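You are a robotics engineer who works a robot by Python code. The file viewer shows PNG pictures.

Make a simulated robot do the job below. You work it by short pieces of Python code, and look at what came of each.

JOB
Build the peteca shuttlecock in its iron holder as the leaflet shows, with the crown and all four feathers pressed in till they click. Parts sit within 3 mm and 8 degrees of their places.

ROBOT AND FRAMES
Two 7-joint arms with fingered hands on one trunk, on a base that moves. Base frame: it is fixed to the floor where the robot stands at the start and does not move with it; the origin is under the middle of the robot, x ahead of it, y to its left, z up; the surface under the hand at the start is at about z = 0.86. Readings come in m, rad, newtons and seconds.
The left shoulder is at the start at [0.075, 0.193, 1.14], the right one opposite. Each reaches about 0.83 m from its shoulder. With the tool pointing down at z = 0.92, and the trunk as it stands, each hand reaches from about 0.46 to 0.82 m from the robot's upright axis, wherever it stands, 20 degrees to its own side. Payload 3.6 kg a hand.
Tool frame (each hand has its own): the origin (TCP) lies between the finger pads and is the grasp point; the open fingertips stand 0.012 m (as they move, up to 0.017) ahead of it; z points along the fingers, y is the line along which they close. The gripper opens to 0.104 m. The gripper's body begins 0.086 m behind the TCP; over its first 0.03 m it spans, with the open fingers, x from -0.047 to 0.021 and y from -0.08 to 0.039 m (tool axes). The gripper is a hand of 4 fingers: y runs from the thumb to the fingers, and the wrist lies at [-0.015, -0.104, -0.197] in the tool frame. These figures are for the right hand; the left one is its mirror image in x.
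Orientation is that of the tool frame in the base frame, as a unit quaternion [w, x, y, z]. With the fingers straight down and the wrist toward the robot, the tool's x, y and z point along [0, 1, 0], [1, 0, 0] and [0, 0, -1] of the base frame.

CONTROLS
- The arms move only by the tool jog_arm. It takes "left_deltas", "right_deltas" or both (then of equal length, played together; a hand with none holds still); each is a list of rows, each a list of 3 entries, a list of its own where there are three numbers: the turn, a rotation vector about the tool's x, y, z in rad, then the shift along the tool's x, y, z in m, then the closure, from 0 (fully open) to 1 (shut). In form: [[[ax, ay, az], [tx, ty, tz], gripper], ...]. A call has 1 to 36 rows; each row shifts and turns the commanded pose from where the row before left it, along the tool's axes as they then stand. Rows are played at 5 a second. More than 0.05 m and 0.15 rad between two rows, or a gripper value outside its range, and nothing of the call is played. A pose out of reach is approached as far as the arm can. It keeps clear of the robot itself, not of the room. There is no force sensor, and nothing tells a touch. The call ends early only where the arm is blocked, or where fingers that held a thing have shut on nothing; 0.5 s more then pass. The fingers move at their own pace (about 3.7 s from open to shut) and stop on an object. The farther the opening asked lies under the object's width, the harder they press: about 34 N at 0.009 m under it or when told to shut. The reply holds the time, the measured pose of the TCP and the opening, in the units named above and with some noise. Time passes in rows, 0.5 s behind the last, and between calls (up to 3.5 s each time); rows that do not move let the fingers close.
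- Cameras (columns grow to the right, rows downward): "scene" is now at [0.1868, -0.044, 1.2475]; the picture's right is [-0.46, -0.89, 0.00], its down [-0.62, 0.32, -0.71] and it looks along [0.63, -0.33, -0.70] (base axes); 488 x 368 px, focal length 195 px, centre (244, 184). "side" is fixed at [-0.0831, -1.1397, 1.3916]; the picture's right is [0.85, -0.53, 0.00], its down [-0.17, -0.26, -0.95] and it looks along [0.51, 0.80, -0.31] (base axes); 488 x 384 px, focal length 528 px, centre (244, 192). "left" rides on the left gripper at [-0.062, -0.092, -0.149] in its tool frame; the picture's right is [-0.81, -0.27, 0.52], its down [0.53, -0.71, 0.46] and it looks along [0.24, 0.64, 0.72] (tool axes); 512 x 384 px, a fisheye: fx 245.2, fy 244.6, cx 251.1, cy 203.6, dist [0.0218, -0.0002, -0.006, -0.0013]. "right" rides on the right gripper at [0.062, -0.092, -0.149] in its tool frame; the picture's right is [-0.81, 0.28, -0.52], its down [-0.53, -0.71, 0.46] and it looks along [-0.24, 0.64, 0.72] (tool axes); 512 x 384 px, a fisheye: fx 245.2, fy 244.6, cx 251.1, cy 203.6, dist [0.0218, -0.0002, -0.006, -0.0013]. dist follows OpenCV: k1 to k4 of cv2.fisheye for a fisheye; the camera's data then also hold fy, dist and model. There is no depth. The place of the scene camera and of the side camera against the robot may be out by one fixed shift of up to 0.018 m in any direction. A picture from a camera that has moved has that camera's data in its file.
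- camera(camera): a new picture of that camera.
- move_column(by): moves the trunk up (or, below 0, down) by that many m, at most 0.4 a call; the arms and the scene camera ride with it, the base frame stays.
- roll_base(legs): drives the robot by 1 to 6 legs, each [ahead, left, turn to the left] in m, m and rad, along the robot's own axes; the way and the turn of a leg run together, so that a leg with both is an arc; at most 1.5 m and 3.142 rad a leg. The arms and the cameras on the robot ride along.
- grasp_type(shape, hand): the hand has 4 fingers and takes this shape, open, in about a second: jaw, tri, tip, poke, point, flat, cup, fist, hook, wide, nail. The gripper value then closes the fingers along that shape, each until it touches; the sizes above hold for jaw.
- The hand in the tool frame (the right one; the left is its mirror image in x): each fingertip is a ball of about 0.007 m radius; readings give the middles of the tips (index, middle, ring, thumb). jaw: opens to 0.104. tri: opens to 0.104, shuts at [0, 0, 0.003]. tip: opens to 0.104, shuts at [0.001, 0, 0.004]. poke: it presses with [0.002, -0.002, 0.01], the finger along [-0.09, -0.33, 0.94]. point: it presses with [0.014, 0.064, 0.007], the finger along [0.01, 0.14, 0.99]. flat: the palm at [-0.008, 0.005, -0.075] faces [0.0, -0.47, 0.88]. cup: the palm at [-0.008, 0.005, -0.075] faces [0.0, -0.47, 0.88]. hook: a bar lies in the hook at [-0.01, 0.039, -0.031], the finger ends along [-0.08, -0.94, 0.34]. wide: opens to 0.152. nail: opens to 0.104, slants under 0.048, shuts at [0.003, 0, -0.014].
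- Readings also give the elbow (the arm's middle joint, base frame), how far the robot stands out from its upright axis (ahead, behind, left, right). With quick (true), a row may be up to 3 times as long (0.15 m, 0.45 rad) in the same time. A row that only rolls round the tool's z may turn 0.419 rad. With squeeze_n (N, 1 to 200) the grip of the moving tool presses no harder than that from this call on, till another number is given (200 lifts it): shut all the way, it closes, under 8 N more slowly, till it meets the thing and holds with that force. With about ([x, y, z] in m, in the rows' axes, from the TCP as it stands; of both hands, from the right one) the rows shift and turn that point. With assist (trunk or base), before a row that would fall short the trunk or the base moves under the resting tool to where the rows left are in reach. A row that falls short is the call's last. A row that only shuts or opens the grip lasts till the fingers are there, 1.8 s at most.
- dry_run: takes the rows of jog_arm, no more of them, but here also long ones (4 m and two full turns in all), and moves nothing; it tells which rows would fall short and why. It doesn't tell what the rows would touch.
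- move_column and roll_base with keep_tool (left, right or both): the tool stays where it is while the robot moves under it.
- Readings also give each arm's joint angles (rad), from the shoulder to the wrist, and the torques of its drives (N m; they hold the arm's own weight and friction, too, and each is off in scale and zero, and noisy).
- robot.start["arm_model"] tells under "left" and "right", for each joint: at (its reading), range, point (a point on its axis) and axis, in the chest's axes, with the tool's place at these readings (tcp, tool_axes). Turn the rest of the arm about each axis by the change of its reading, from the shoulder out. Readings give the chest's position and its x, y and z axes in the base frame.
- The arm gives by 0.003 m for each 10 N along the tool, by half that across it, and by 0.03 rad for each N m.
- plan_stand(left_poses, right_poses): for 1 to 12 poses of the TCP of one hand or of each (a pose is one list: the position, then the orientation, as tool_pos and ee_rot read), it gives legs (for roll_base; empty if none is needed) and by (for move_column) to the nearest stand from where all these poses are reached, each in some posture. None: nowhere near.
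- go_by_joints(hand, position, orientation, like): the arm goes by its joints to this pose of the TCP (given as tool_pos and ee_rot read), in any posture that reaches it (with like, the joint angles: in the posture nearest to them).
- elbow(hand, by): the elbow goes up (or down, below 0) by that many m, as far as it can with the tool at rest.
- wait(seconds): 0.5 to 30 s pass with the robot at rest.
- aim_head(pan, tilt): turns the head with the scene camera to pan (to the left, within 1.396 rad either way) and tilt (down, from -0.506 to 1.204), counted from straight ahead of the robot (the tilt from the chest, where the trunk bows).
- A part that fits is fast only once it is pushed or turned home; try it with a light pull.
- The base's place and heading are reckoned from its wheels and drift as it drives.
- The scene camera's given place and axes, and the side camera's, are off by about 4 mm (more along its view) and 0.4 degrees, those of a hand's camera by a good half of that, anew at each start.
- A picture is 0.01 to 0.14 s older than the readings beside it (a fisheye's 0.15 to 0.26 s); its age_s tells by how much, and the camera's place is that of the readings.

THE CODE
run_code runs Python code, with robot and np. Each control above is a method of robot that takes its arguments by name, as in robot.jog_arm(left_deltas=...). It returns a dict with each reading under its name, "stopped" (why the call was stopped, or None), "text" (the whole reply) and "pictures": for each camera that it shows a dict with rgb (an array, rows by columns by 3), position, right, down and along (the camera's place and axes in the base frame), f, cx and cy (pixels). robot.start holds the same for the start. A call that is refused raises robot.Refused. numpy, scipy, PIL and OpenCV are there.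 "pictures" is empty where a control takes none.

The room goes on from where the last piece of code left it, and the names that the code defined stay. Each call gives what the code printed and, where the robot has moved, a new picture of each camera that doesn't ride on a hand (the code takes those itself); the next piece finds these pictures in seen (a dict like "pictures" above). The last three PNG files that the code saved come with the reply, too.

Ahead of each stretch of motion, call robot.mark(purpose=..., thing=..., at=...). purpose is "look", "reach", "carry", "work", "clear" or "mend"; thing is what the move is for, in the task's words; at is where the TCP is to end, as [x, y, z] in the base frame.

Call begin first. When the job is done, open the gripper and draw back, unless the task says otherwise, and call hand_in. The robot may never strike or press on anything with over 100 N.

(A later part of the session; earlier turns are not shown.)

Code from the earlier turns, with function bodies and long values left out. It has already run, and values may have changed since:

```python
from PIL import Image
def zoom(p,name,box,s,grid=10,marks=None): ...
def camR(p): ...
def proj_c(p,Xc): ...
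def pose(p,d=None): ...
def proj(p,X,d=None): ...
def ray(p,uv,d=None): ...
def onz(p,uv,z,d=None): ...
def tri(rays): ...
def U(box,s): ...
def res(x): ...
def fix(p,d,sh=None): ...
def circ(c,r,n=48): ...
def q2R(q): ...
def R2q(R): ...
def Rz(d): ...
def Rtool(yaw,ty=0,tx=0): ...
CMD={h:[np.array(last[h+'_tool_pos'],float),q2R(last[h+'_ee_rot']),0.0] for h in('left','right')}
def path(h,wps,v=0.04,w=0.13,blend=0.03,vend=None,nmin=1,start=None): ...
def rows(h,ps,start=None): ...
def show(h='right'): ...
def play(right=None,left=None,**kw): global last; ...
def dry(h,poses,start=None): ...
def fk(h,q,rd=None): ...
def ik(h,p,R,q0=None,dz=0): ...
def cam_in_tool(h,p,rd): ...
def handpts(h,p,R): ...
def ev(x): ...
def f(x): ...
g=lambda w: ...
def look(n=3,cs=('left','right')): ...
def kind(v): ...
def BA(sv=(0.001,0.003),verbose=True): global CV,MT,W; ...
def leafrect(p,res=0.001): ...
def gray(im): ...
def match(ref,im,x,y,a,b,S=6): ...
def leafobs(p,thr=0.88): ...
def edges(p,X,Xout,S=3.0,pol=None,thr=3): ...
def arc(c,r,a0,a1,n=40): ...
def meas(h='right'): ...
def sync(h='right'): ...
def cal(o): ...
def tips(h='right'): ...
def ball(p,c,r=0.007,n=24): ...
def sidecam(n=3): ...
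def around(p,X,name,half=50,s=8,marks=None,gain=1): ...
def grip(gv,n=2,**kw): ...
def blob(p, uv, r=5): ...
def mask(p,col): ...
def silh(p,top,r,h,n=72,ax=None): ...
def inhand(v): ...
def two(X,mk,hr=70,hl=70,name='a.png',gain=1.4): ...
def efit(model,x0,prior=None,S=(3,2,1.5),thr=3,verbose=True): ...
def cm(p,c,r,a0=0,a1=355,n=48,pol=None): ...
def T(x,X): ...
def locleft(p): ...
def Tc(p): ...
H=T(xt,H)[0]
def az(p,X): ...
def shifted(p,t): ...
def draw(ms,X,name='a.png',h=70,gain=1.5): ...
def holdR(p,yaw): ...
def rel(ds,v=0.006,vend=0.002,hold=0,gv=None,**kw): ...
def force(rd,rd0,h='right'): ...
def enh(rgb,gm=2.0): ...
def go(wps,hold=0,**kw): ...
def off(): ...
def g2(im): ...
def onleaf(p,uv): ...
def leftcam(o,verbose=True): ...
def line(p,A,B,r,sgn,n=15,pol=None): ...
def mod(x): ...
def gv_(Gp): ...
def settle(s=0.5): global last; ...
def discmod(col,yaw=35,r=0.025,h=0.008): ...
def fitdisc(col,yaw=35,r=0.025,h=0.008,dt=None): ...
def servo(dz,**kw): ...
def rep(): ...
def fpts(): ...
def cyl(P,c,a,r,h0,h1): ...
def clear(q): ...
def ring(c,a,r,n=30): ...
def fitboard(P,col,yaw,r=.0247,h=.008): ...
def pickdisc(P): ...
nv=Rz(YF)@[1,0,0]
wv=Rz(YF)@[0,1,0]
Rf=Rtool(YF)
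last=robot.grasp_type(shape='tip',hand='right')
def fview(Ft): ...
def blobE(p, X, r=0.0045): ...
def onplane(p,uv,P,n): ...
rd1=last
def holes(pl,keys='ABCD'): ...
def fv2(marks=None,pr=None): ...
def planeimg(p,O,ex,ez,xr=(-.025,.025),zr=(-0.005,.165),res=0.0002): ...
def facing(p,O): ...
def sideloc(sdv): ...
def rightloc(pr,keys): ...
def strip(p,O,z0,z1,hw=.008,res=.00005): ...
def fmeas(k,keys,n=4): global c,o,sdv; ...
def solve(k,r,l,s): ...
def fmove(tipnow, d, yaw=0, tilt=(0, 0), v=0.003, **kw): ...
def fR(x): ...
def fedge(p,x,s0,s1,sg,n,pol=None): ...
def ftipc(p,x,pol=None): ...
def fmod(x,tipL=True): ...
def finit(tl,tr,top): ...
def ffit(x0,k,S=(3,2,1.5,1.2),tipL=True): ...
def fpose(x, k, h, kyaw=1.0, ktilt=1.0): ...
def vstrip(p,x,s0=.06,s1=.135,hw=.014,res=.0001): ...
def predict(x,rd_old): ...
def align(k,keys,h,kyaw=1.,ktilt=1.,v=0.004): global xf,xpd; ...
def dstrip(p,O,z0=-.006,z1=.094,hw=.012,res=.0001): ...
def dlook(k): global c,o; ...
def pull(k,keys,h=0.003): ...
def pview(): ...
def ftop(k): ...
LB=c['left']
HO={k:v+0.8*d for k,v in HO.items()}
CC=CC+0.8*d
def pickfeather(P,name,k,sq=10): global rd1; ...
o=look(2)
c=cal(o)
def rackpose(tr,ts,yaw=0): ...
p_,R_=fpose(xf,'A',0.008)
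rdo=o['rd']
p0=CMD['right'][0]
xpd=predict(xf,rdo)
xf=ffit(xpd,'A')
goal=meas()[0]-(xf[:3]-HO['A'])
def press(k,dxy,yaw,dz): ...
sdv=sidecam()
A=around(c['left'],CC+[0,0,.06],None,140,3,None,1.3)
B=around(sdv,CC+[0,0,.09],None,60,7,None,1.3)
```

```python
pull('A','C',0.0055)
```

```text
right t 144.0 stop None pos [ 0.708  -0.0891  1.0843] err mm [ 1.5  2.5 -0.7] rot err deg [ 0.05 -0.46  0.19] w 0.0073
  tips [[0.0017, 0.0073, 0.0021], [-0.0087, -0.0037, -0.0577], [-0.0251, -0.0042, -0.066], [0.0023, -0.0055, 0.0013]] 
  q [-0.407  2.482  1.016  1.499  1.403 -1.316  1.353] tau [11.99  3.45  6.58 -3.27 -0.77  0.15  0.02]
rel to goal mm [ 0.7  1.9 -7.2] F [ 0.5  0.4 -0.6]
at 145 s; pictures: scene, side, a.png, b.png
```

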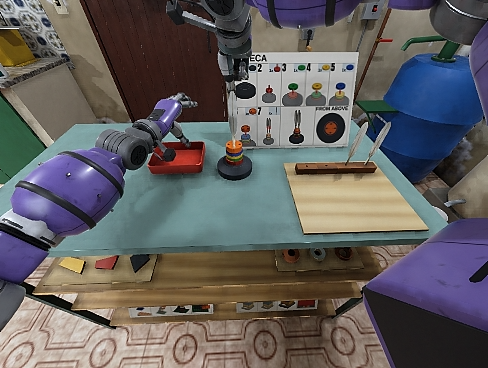

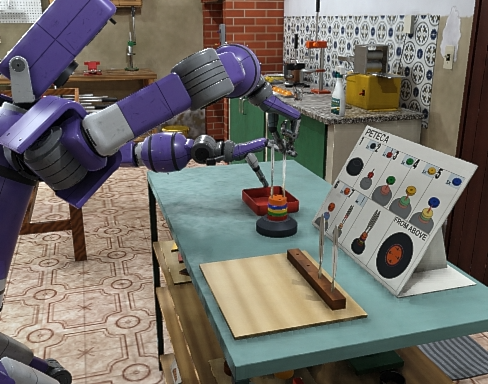

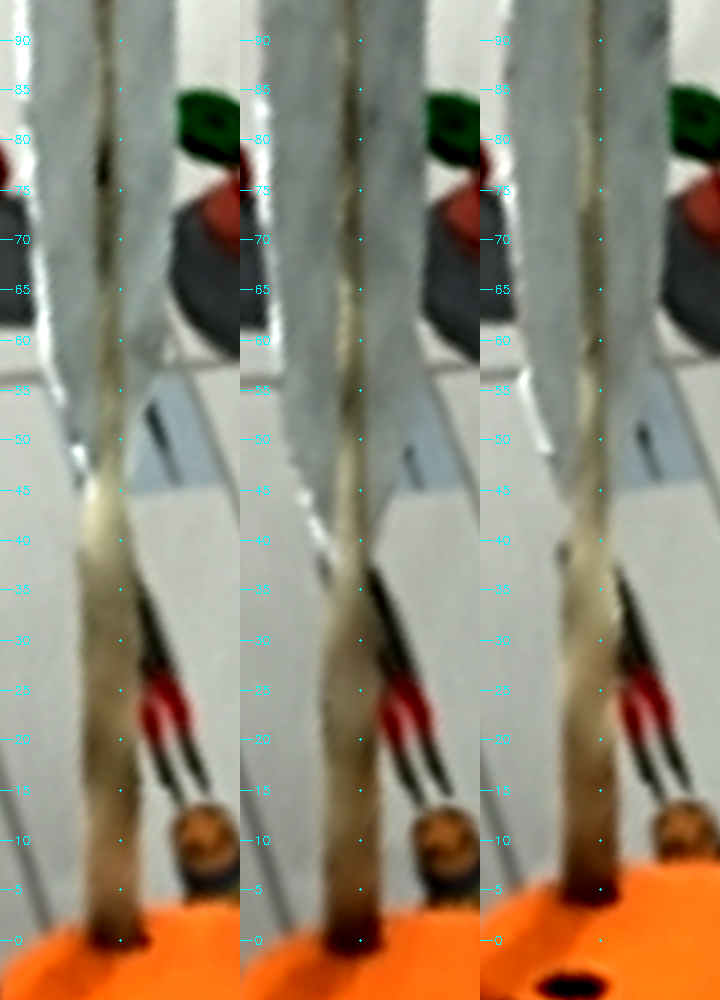

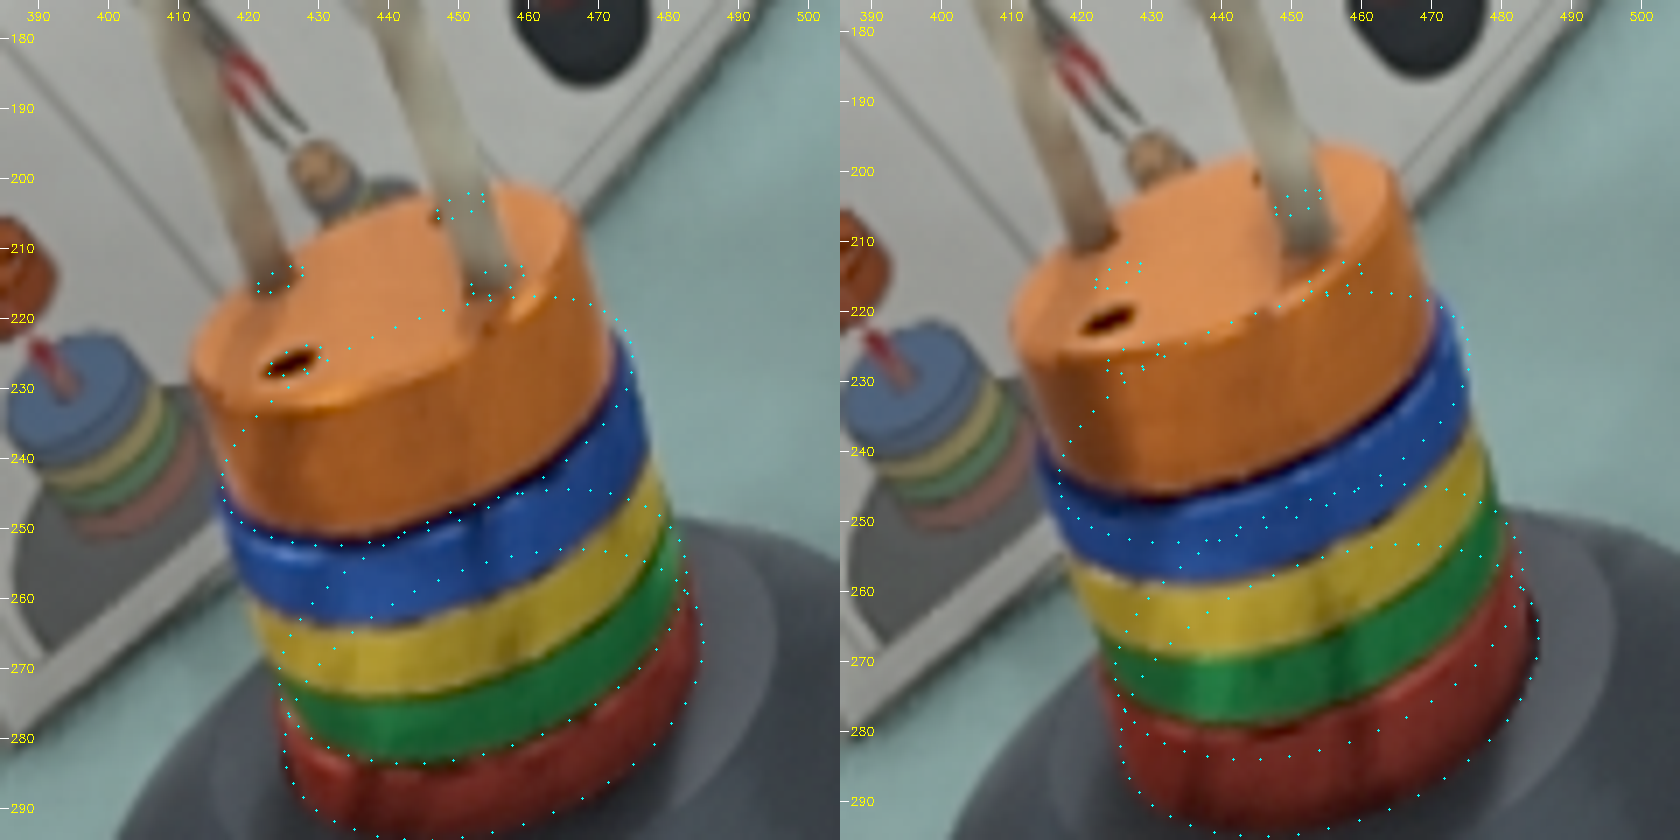

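```python
rel([(-0.3,-0.3,-5.3)],v=0.003); rep()
robot.mark(purpose='clear',thing='second feather',at=(meas()[0]+[0,0,.045]).tolist())
p,R,_=CMD['right']
play(right=[(p+s*nv/1000,R,g(.018)) for s in(0.2,0.6,1.5,2.5,3.0)])
Ft=ftop(3)
robot.mark(purpose='reach',thing='third feather',at=(Ft-[0,0,.015]).tolist())
def tofeather(Ft,keys):
    global o,c,sdv,LB
    tp=np.array(last['right_fingertips']); assert tp[0,1]-tp[3,1]>0.024
    p0=CMD['right'][0]
    go([(p0+[0,0,.05],None,g(.019)),(Ft+[0.025,0.10,0.075],Rf,g(.024)),(Ft+[0,0,0.045],Rf,None),(Ft+[0,0,0.022],Rf,None)],v=0.04,blend=0.015,vend=0.003); settle(); show()
    o=look(); c=cal(o); sdv=sidecam(); fview(Ft); c['left']=leftcam(o); LB=c['left']
    A=around(c['left'],CC+[0,0,.06],None,140,3,np.vstack([circ(v,.003,8) for v in HO.values()]+[HO[k]+[0,0,z] for k in 'AB' for z in np.arange(0,.15,.01)]),1.3);B=around(sdv,CC+[0,0,.06],None,60,7,None,1.3); Image.fromarray(np.hstack([A,B])).save('b.png')
    print({k:((v-HO[k])*1000).round(1) for k,v in holes(LB,keys).items()})
tofeather(Ft-0.003*wv,'C')
Image.fromarray(np.hstack([vstrip(LB,np.r_[HO[k]-[0,0,.013],0,0,0]) for k in 'AB'])).save('c.png')
```

```text
right t 145.6 stop None pos [ 0.7074 -0.0903  1.0802] err mm [1.2 1.6 0.5] rot err deg [ 0.08 -0.3   0.2 ] w 0.0068
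  tips [[0.0017, 0.0073, 0.0021], [-0.0087, -0.0037, -0.0577], [-0.0251, -0.0042, -0.066], [0.0012, -0.0049, 0.0025]] 
  q [-0.408  2.475  1.011  1.511  1.395 -1.309  1.363] tau [10.44  2.99  5.58 -2.18 -0.47  0.04  0.04]
rel to goal mm [ -0.    0.6 -11.3] F [0.9 0.2 2.2]
right t 147.9 stop None pos [ 0.7111 -0.0916  1.0781] err mm [ 2.   1.1 -1.6] rot err deg [-0.02 -0.36  0.19] w 0.019
  tips [[-0.0001, 0.0145, 0.0034], [-0.008, -0.0022, -0.0517], [-0.0249, -0.0072, -0.0565], [0.0001, -0.0158, 0.0029]] 
  q [-0.414  2.478  1.009  1.501  1.395 -1.304  1.356] tau [11.8   3.33  6.42 -3.06 -0.76  0.12  0.05]
rows 15
right t 151.3 stop None pos [ 0.5689 -0.403   1.0503] err mm [-0.3  2.  -2.1] rot err deg [-0.11 -0.23  0.05] w 0.0255
  tips [[0.0001, 0.0178, 0.0037], [-0.0096, -0.003, -0.0473], [-0.0248, -0.0064, -0.0566], [0.0004, -0.0204, 0.0035]] 
  q [ 0.035  1.461  0.934  1.754  1.227 -1.454  0.483] tau [ 5.71 13.98  7.26  0.05 -0.3   0.39 -0.02]
right t 151.8 stop None pos [ 0.5681 -0.4027  1.0519] err mm [-1.1  2.3 -0.5] rot err deg [-0.21 -0.3   0.05] w 0.0255
  tips [[0.0001, 0.0178, 0.0037], [-0.0096, -0.003, -0.0473], [-0.0248, -0.0064, -0.0566], [0.0004, -0.0204, 0.0035]] 
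  q [ 0.035  1.461  0.934  1.752  1.229 -1.454  0.483] tau [ 5.51 14.01  7.03  0.16 -0.37  0.46  0.02]
left cam 12 [ 0.25  0.38 -0.39 -0.42  1.63 -1.55] med 0.031200000000000002
{'C': array([ 1.7, -0.7,  0. ])}
angle -131.8 peaks mm [-10.2  -8.9  -4.6  -1.    0.3   6.9   8.1] [2.2 8.6 0.7 3.8 2.9 2.5 1.1]
angle -139.0 peaks mm [-10.9 -10.   -9.1  -8.1  -6.9  -1.5   0.1   5.9   9.4] [ 2.5  0.9 12.8 11.9  1.   3.4  4.7  0.8  2.8]
at 152 s; pictures: scene, side, a.png, b.png, c.png
```

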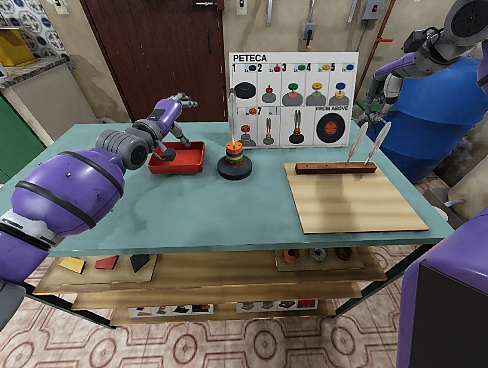

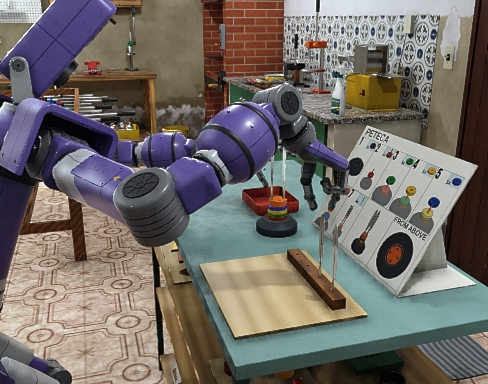

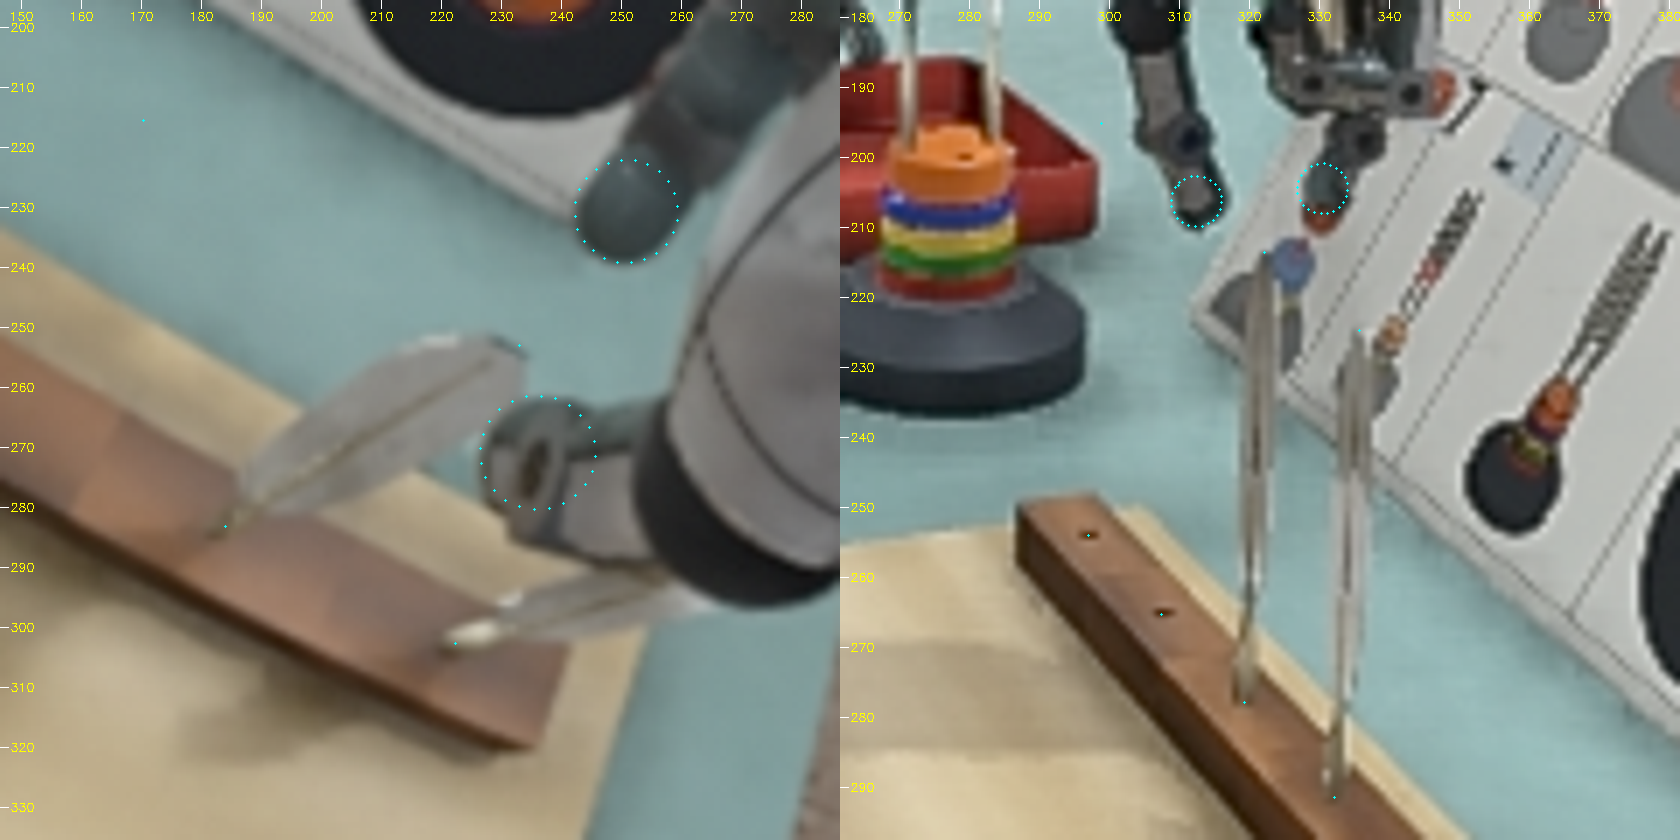

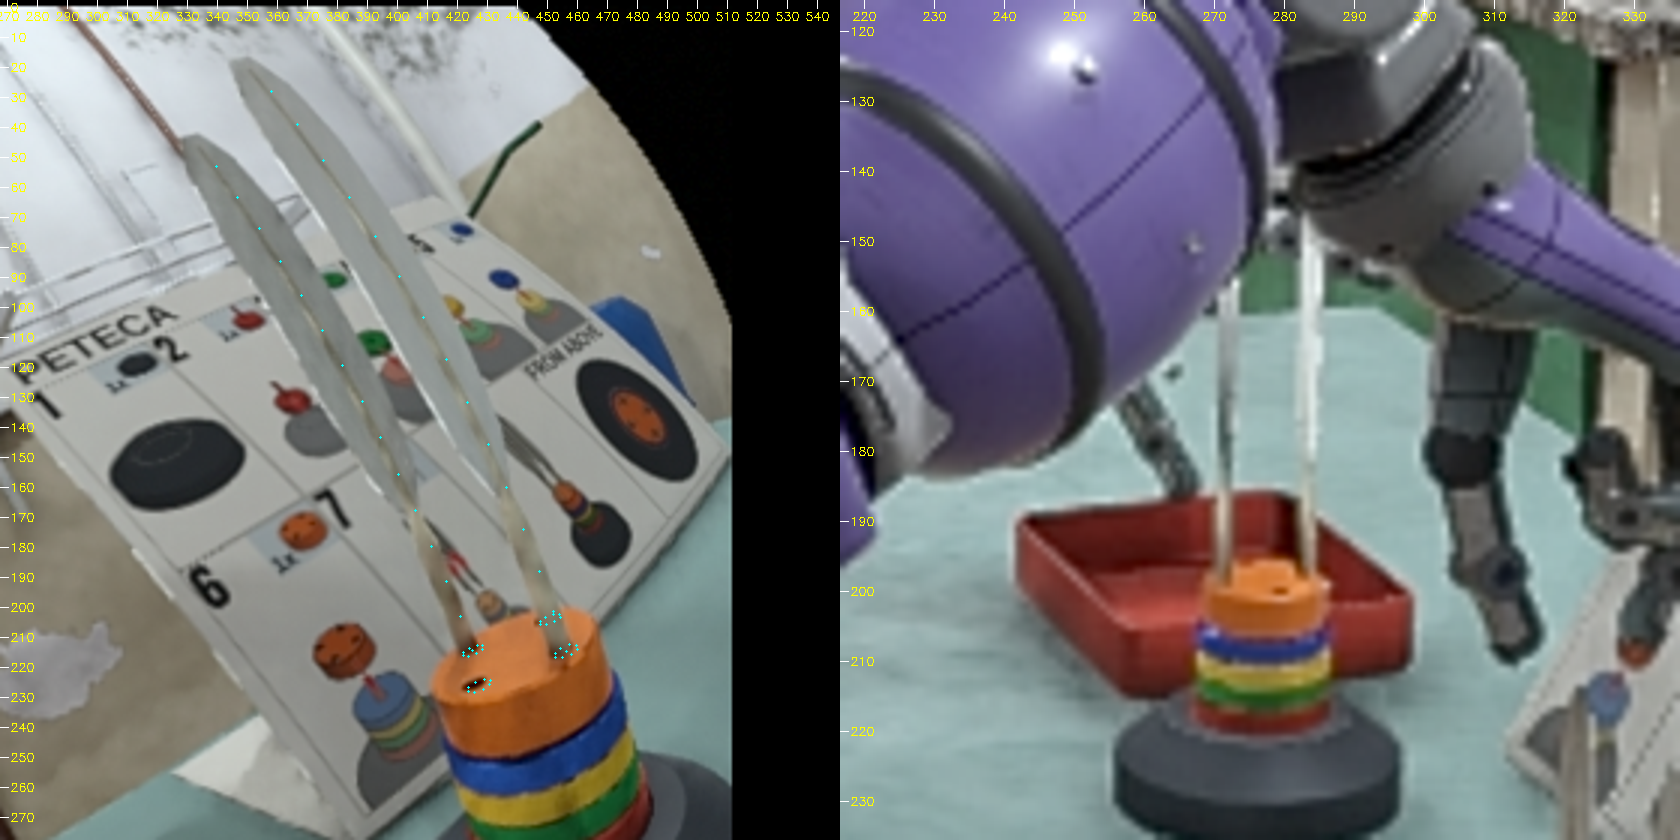

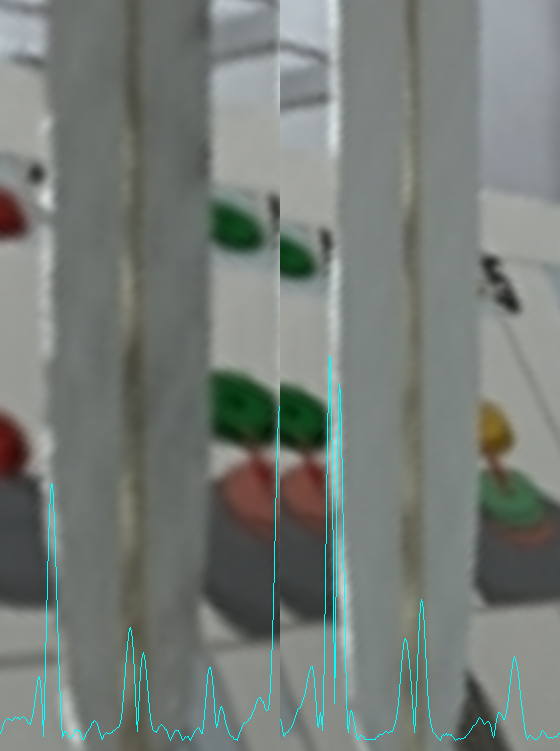

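```python
d=holes(LB,'C')['C']-HO['C']; HO={k:v+d for k,v in HO.items()}; CC=CC+d; print(CC,(CC-H)*1000)
def pickfeather(P,name,k,sq=10):
    global rd1
    rd1=last; p=CMD['right'][0]+P-meas()[0]
    go([(p+[0,0,.02],None,g(.021)),(p,None,g(.018))],v=0.012,vend=0.003,blend=0.004)
    print('off n,w',(meas()[0]-P)@nv*1000,(meas()[0]-P)@wv*1000)
    grip(1.0,2,squeeze_n=sq); print(force(last,rd1))
    robot.mark(purpose='carry',thing=name,at=(HO[k]+[0,0,0.135]).tolist())
    rel([(0,0,35)],v=0.008,vend=0.006)
pickfeather(Ft-0.002*wv-0.0005*nv-[0,0,0.013],'third feather','D')
o=look(2); c=cal(o); sdv=sidecam(); fview(Ft+[0,0,.02])
```

```text
[ 0.6937 -0.0849  0.9468] [ 0.9098 -0.3874 52.7015]
rows 5
right t 153.2 stop None pos [ 0.5691 -0.4044  1.0182] err mm [-1.   1.9  0.2] rot err deg [-0.21 -0.3   0.05] w 0.0153
  tips [[0.0006, 0.0161, 0.0061], [-0.0094, -0.0025, -0.0483], [-0.0251, -0.0072, -0.055], [0.0002, -0.0168, 0.0029]] 
  q [-0.072  1.417  0.951  1.778  1.196 -1.37   0.496] tau [ 5.16 12.24  7.19  0.2  -0.42  0.48 -0.01]
off n,w 0.20382014706970392 -0.4192150869162164
right t 154.5 stop None pos [ 0.569  -0.4045  1.0183] err mm [-1.1  1.8  0.3] rot err deg [-0.21 -0.3   0.05] w 0.0
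  tips [[0.0023, 0.0043, 0.0042], [-0.0087, -0.0035, -0.0509], [-0.0249, -0.0067, -0.0576], [-0.0009, -0.0089, 0.0016]] 
  q [-0.072  1.417  0.951  1.778  1.196 -1.37   0.496] tau [ 5.08 12.41  7.19  0.43 -0.31  0.44  0.04]
[-0.2706 -0.0443  1.3166]
right t 156.2 stop None pos [ 0.5689 -0.4061  1.0527] err mm [-1.2  0.2 -0.3] rot err deg [-0.21 -0.3   0.05] w 0.0
  tips [[0.0025, 0.0042, 0.0036], [-0.0089, -0.0028, -0.0584], [-0.0248, -0.0046, -0.0654], [-0.0009, -0.0089, 0.0016]] 
  q [-0.028  1.464  0.988  1.745  1.236 -1.443  0.478] tau [ 5.55 13.61  7.18 -0.06 -0.33  0.41 -0.02]
at 156 s; pictures: scene, side, a.png
```

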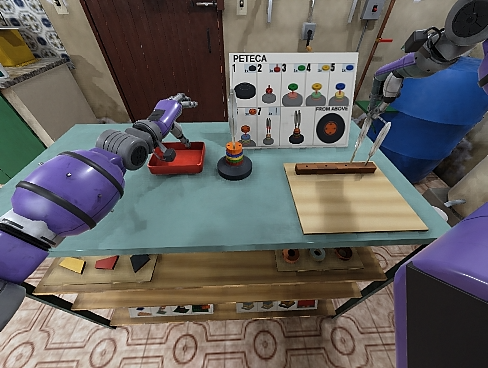

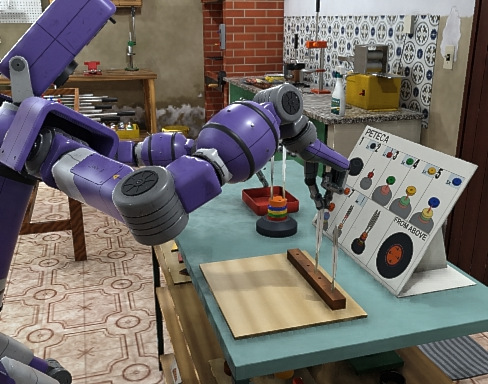

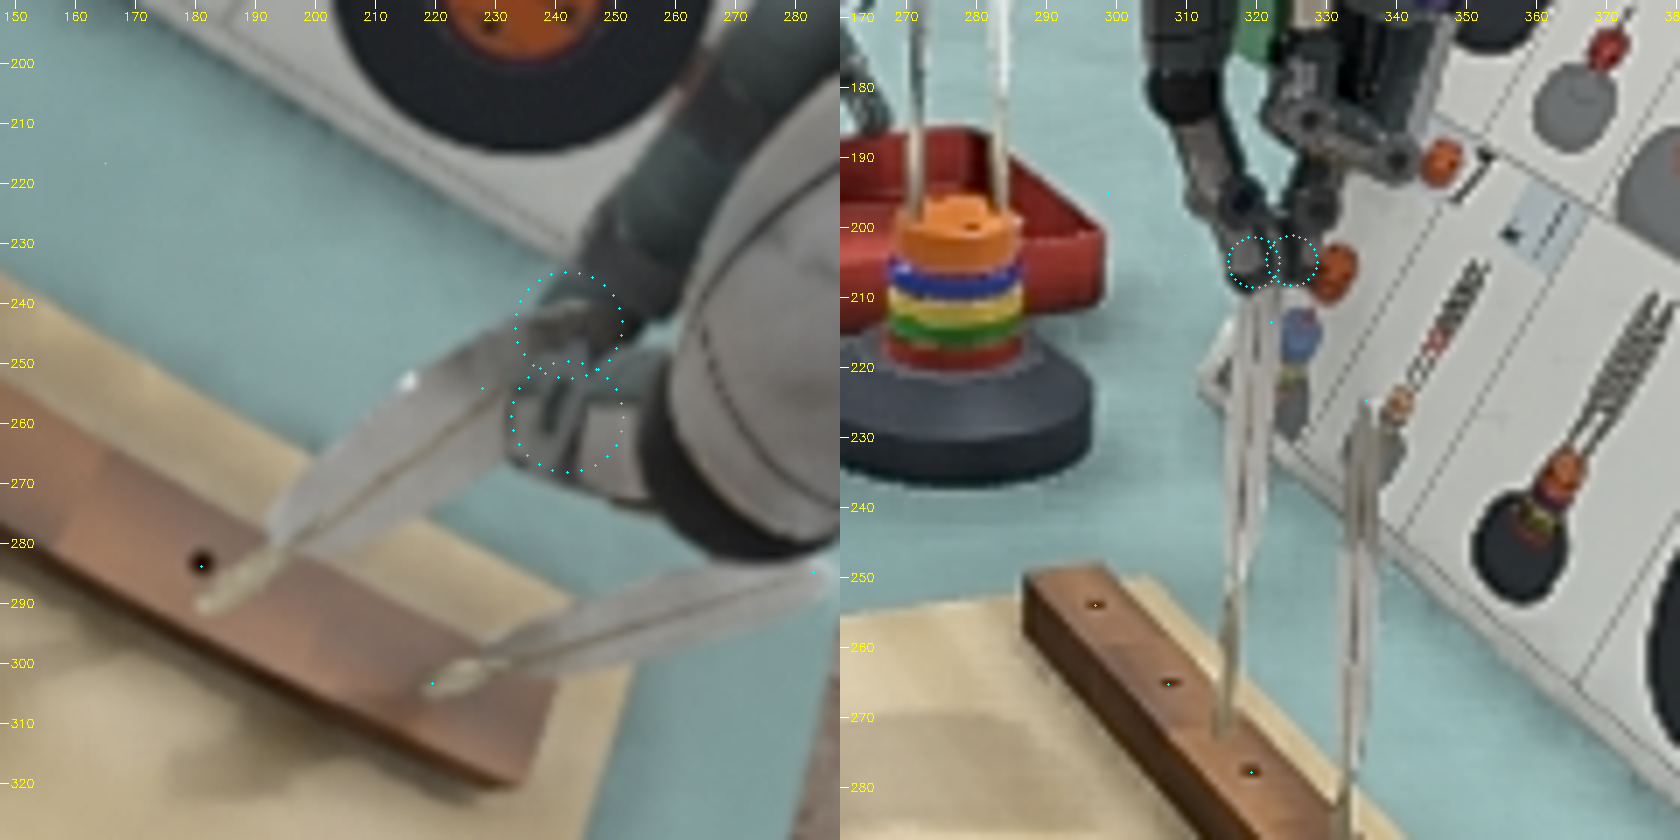

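```python
print(HO, CC, xf)
print(meas(), tips())
```

```text
{'A': array([ 0.7092, -0.0895,  0.9468]), 'B': array([ 0.6783, -0.0805,  0.9468]), 'C': array([ 0.698 , -0.0694,  0.9468]), 'D': array([ 0.6893, -0.1003,  0.9468])} [ 0.6937 -0.0849  0.9468] [ 0.7077 -0.0889  0.9515 -0.0047  0.0045  0.1036]
(array([ 0.5689, -0.4061,  1.0527]), array([[ 0.2731,  0.962 ,  0.002 ],
       [ 0.962 , -0.2731, -0.006 ],
       [-0.0052,  0.0036, -1.    ]])) [[ 0.5736 -0.4049  1.0491]
 [ 0.5637 -0.4135  1.1111]
 [ 0.5576 -0.4283  1.1182]
 [ 0.5601 -0.4045  1.0511]]
at 156 s; pictures: none, as the robot has not moved
```

```python
xf=rackpose((181.3,290.3),(315.1,273.3),8)
p_,R_=fpose(xf,'D',0.009); print(p_,R_, np.degrees(np.arctan2(R_[1,1],R_[0,1])))
ms=fmod(xf)
mid=xf[:3]+fR(xf)[:,2]*.07
out=[around(p__,cen,None,h,s,np.vstack([m[1] for m in ms if m[0] is p__]),1.3) for p__,h,s,cen in((c['right'],35,9,mid-[0,0,.01]),(sdv,35,9,mid))]
Image.fromarray(np.hstack(out)).save('b.png')
p0=CMD['right'][0]
ps=path('right',[(p0+[0.015,0.05,0.05],None,None),(p_-0.05*wv+[0,0,0.02],R_,None),(p_+[0,0,0.016],R_,None),(p_,R_,None)],v=0.035,blend=0.02,vend=0.003)
print(len(ps),dry('right',ps[:36]))
```

```text
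tip in tool [  2.9 -10.8 150.4] [np.float64(0.0004169230542500286), np.float64(0.0004169230542499677)] [1.3312 2.8156 8.    ]
[ 0.6923 -0.102   1.1069] [[ 0.4037  0.9137  0.0454]
 [ 0.9148 -0.4027 -0.0298]
 [-0.009   0.0536 -0.9985]] -23.78619727923778
15 every row is in reach
right fingertips at the last pose, as now bent (base frame): [[0.697, -0.101, 1.102], [0.685, -0.106, 1.164], [0.675, -0.12, 1.17], [0.685, -0.098, 1.103]]
at 156 s; pictures: scene, side, b.png
```

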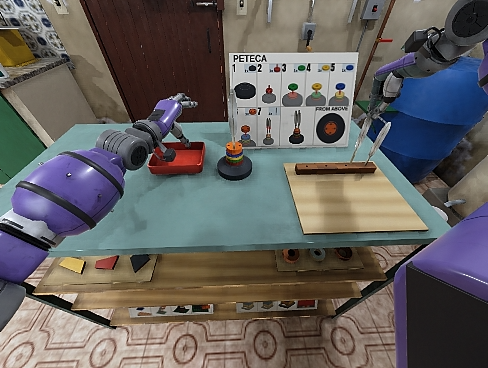

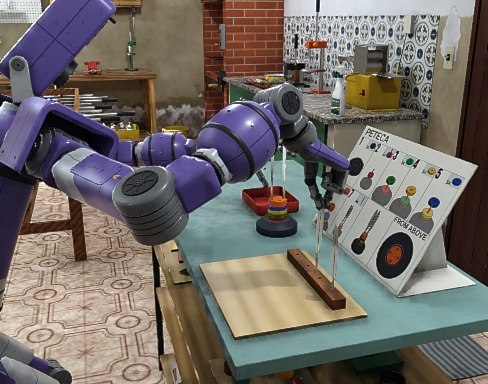

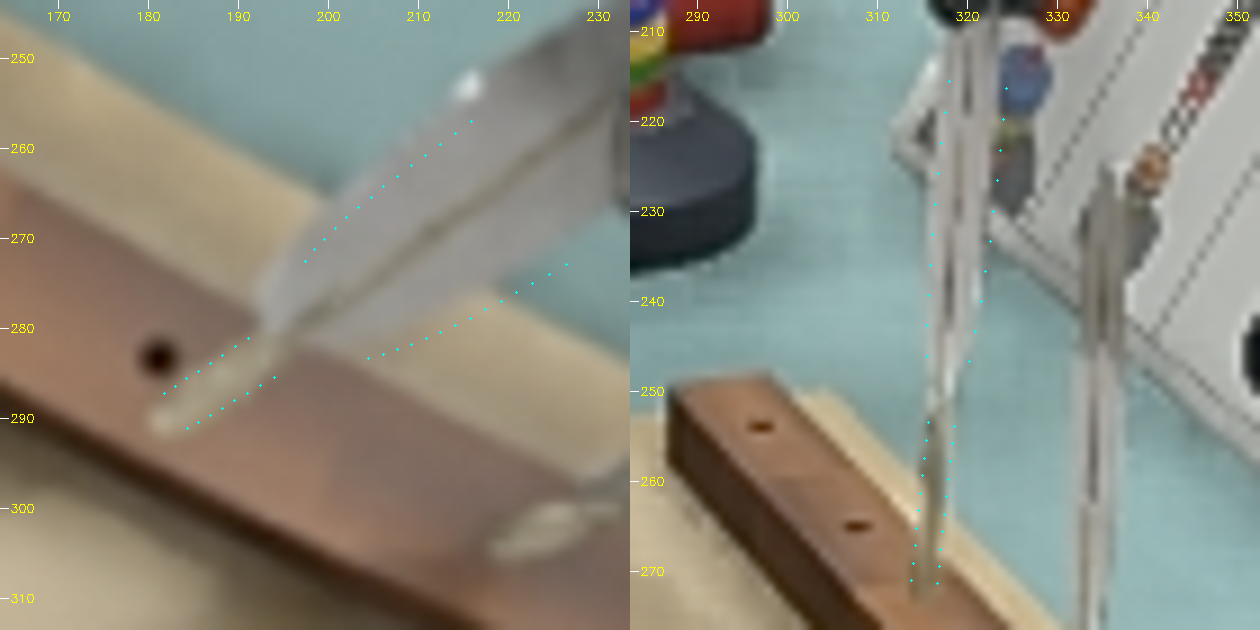

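```python
t=xf[:3]; a=tips()[[0,3]].mean(0)+0.003*wv-t; a/=np.linalg.norm(a); x1=np.r_[t,-a[1],a[0],np.radians(8)]; print(np.degrees(x1[3:]))
Image.fromarray(np.hstack([vstrip(c['right'],x1),vstrip(sdv,x1),vstrip(c['left'],x1)])).save('a.png')
```

```text
[0.214  3.1316 8.    ]
angle -118.8 peaks mm [-9.5 -0.5  1.6] [0.9 3.2 2.8]
angle -26.5 peaks mm [-10.4  -7.2  -2.1   0.2   5.3  10.2] [2.  4.1 3.1 3.1 4.9 0.9]
angle -168.8 peaks mm [] []
at 156 s; pictures: a.png
```

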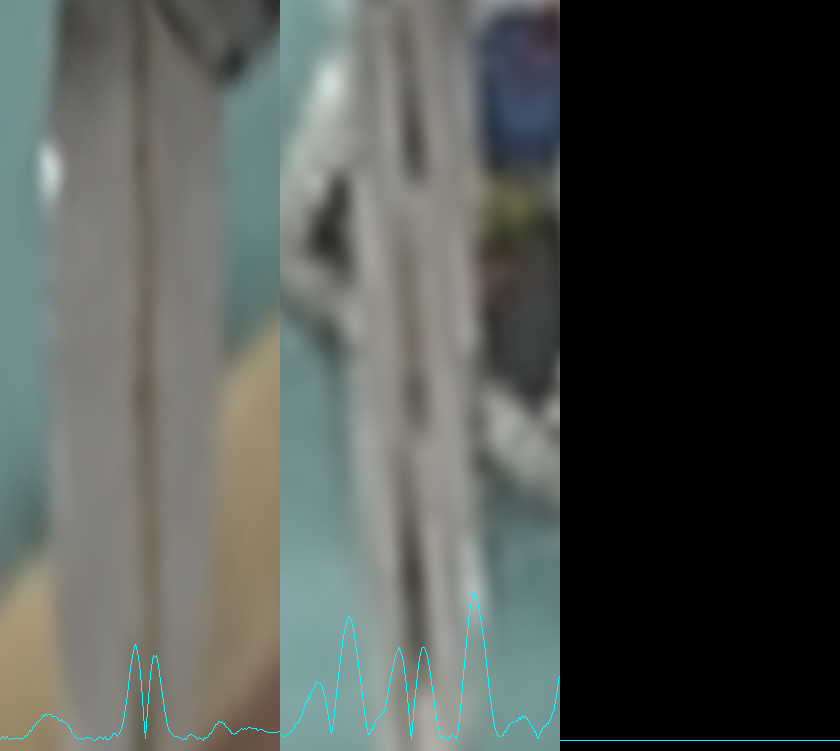

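```python
xf=np.r_[xf[:3],np.radians([0.1,2.7,8])]
k='D'
p_,R_=fpose(xf,k,0.008); p_=p_+0.001*nv; rdo=o['rd']; p0=CMD['right'][0]
robot.mark(purpose='carry',thing='third feather',at=p_.tolist())
go([(p0+[0.015,0.05,0.05],None,None),(p_-0.05*wv+[0,0,0.02],R_,None),(p_-0.004*wv+[0,0,0.014],R_,None),(p_,R_,None)],v=0.035,blend=0.02,vend=0.003); settle(); show()
xpd=predict(xf,rdo); print('pred',((xpd[:3]-HO[k])*1000).round(1),np.degrees(xpd[3:]))
fmeas(k,'C'); xf=ffit(xpd,k)
```

```text
rows 14
right t 159.3 stop None pos [ 0.6935 -0.1043  1.104 ] err mm [ 0.4  1.3 -1.8] rot err deg [ 0.08 -0.11  0.38] w 0.0
  tips [[0.0025, 0.0042, 0.0036], [-0.0089, -0.0028, -0.0584], [-0.0255, -0.0043, -0.0648], [-0.0009, -0.0089, 0.0016]] 
  q [-0.353  2.416  1.031  1.569  1.396 -1.356  1.365] tau [11.29  3.29  6.52 -2.86 -0.84  0.2   0.07]
right t 159.8 stop None pos [ 0.6934 -0.1044  1.1043] err mm [ 0.3  1.2 -1.5] rot err deg [-0.07 -0.07  0.12] w 0.0
  tips [[0.0025, 0.0042, 0.0036], [-0.0089, -0.0028, -0.0584], [-0.0255, -0.0043, -0.0648], [-0.0009, -0.0089, 0.0016]] 
  q [-0.353  2.414  1.031  1.569  1.396 -1.354  1.365] tau [11.51  3.3   6.5  -3.05 -0.73  0.14  0.02]
pred [2.5 1.4 6.8] [ 0.263   0.0301 -0.0616]
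side shift [0.6767 2.1635]
right shift [0.24 0.81 0.  ]
left holes [[-0.0, -0.0]]
facing [[-0.82, -0.58], [-0.9, -0.44], [0.8, -0.6]]
efit [ 0.6896 -0.1002  0.9551  0.036   0.0402  0.2521] med px 0.3525 n 156
tip rel hole mm [0.26 0.05 8.33] tilt,yaw deg [ 2.1  2.3 14.4] tip in tool [  0.8 -12.2 148.8]
at 160 s; pictures: scene, side, a.png, b.png
```

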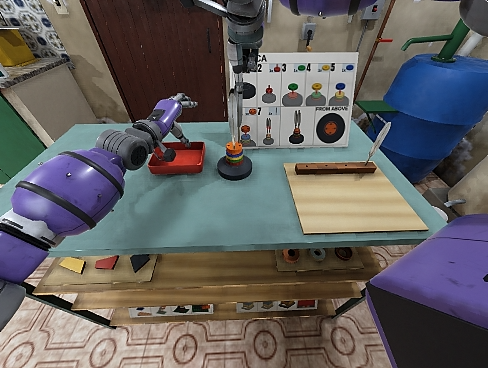

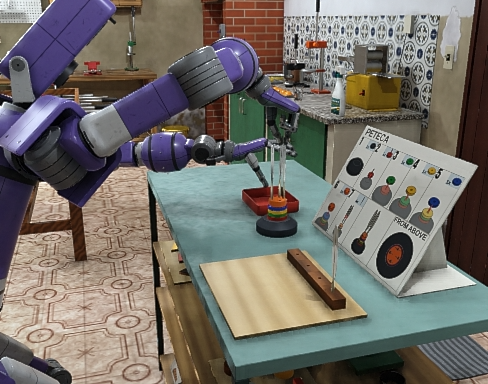

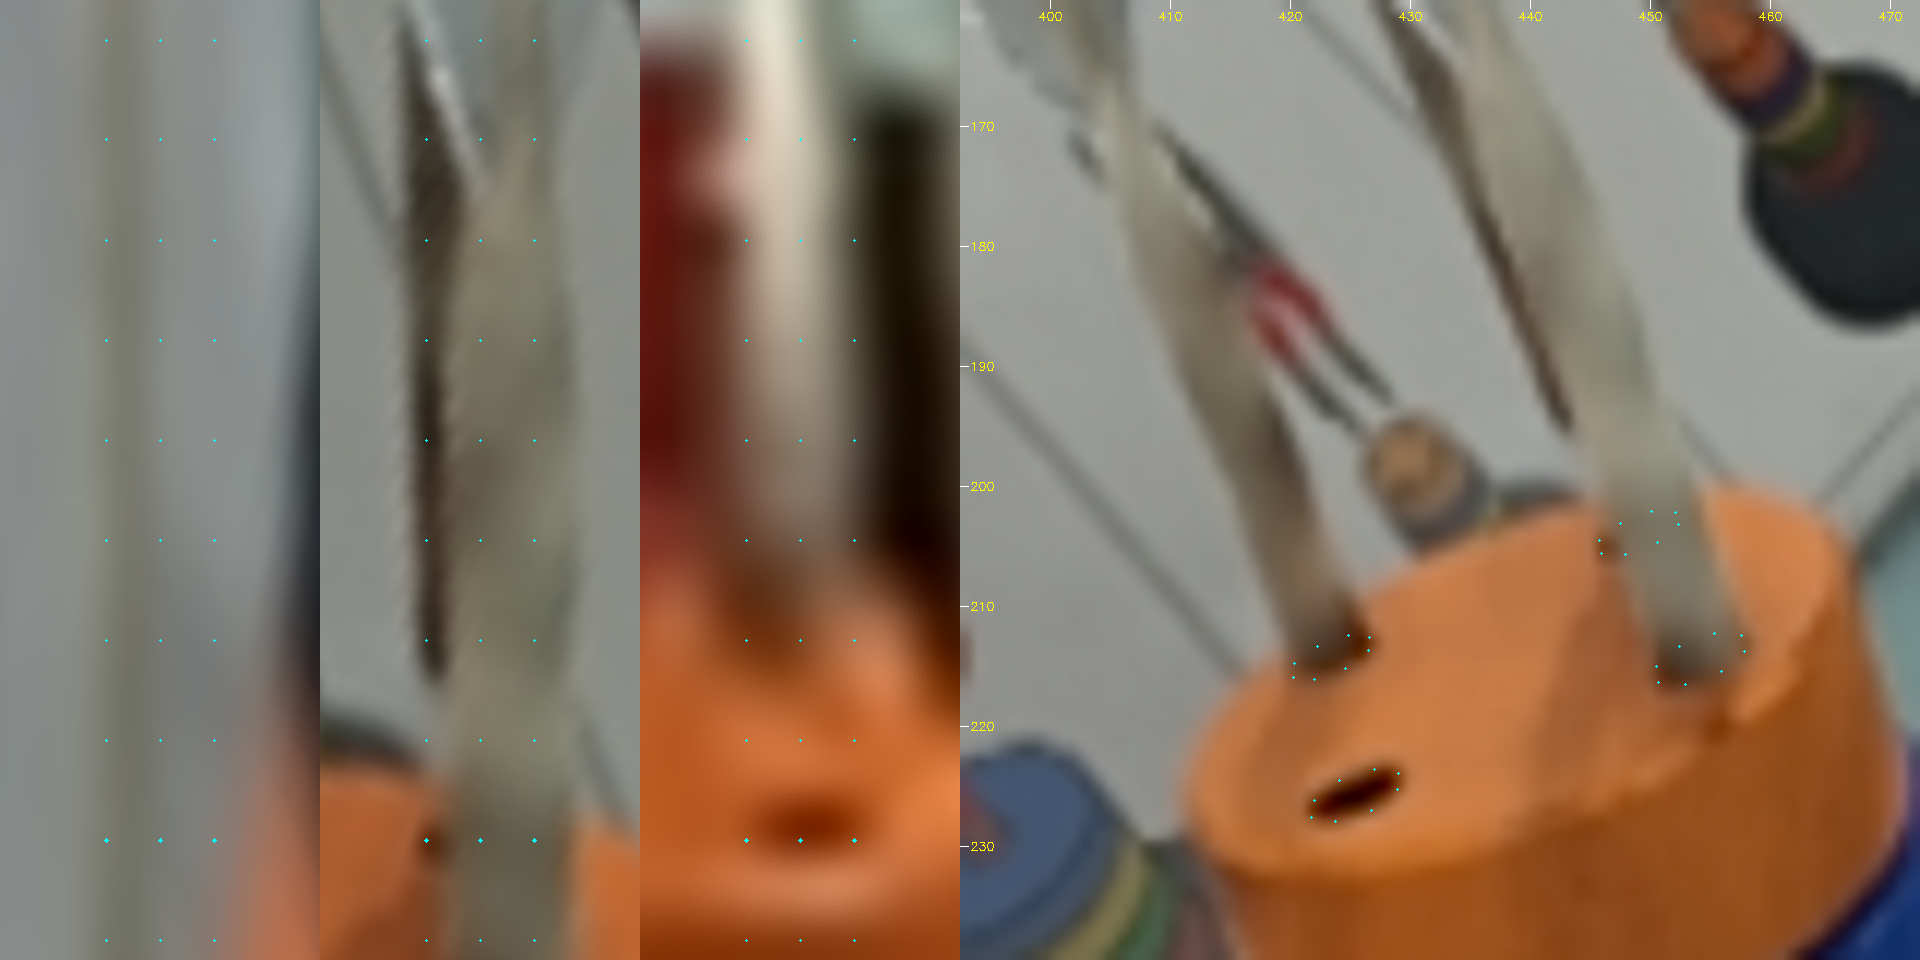

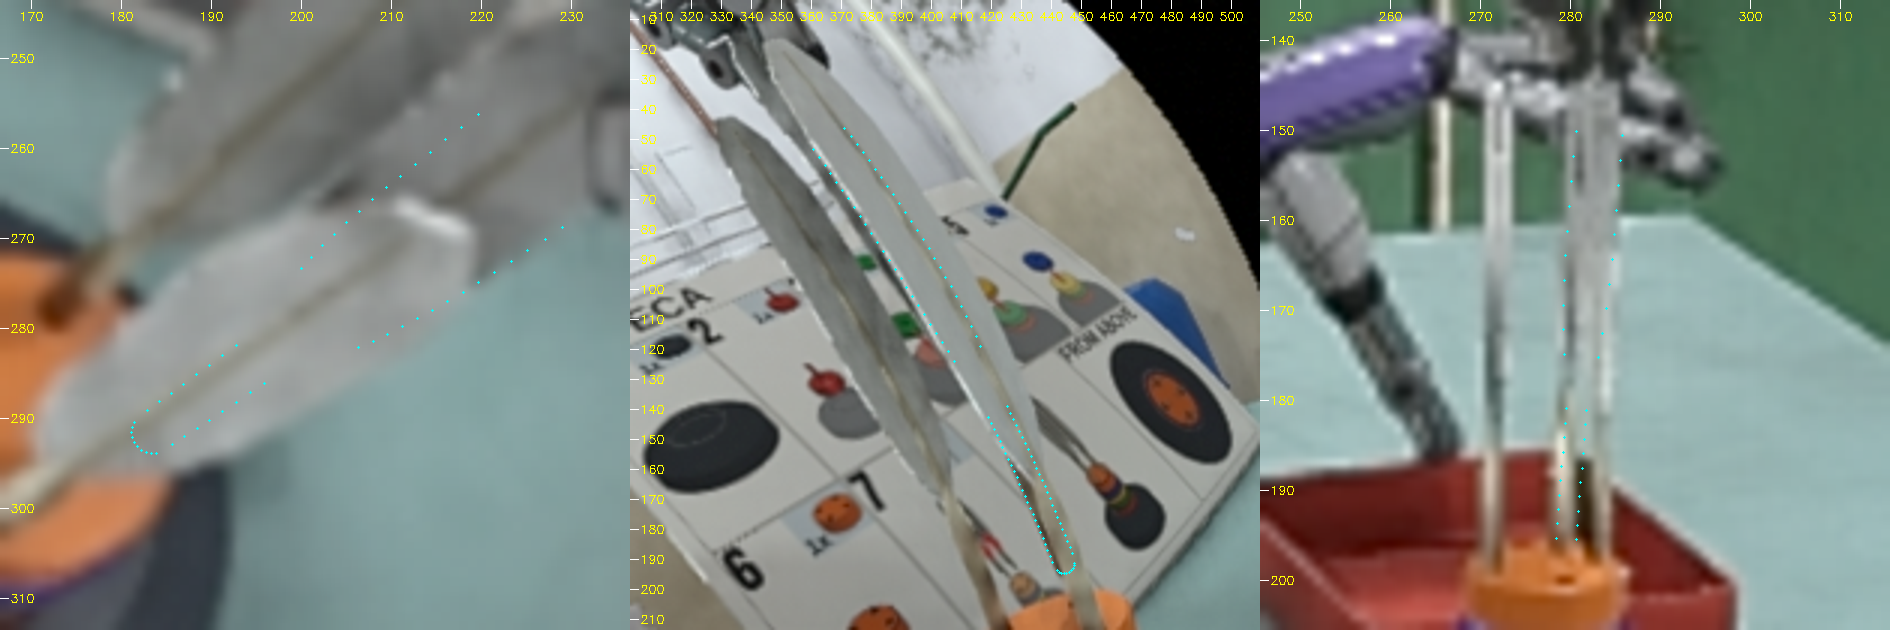

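```python
e=np.array([0.1,0.5,7.5])/1000
rd0=last; goal=meas()[0]-e
robot.mark(purpose='work',thing='third feather',at=(goal-[0,0,0.014]).tolist())
rel([(-0.1,-0.5,-12.5)],v=0.003,vend=0.002); rep(); fmeas(k,'C',3)
```

```text
right t 161.5 stop None pos [ 0.6939 -0.1047  1.0928] err mm [ 0.9  1.4 -0.5] rot err deg [-0.07 -0.08  0.28] w 0.0
  tips [[0.0025, 0.0042, 0.0036], [-0.0089, -0.0028, -0.0584], [-0.0255, -0.0043, -0.0648], [-0.0009, -0.0089, 0.0016]] 
  q [-0.367  2.409  1.019  1.585  1.379 -1.337  1.384] tau [11.12  3.32  6.56 -2.85 -0.76  0.16  0.04]
rel to goal mm [ 0.6  0.2 -4. ] F [-0.4 -0.1  0.5]
side shift [0.7654 2.13  ]
right shift [0.34 2.85 0.  ]
left holes [[0.2, -0.6]]
facing [[-0.82, -0.57], [-0.9, -0.44], [0.8, -0.6]]
at 161 s; pictures: scene, side, a.png
```

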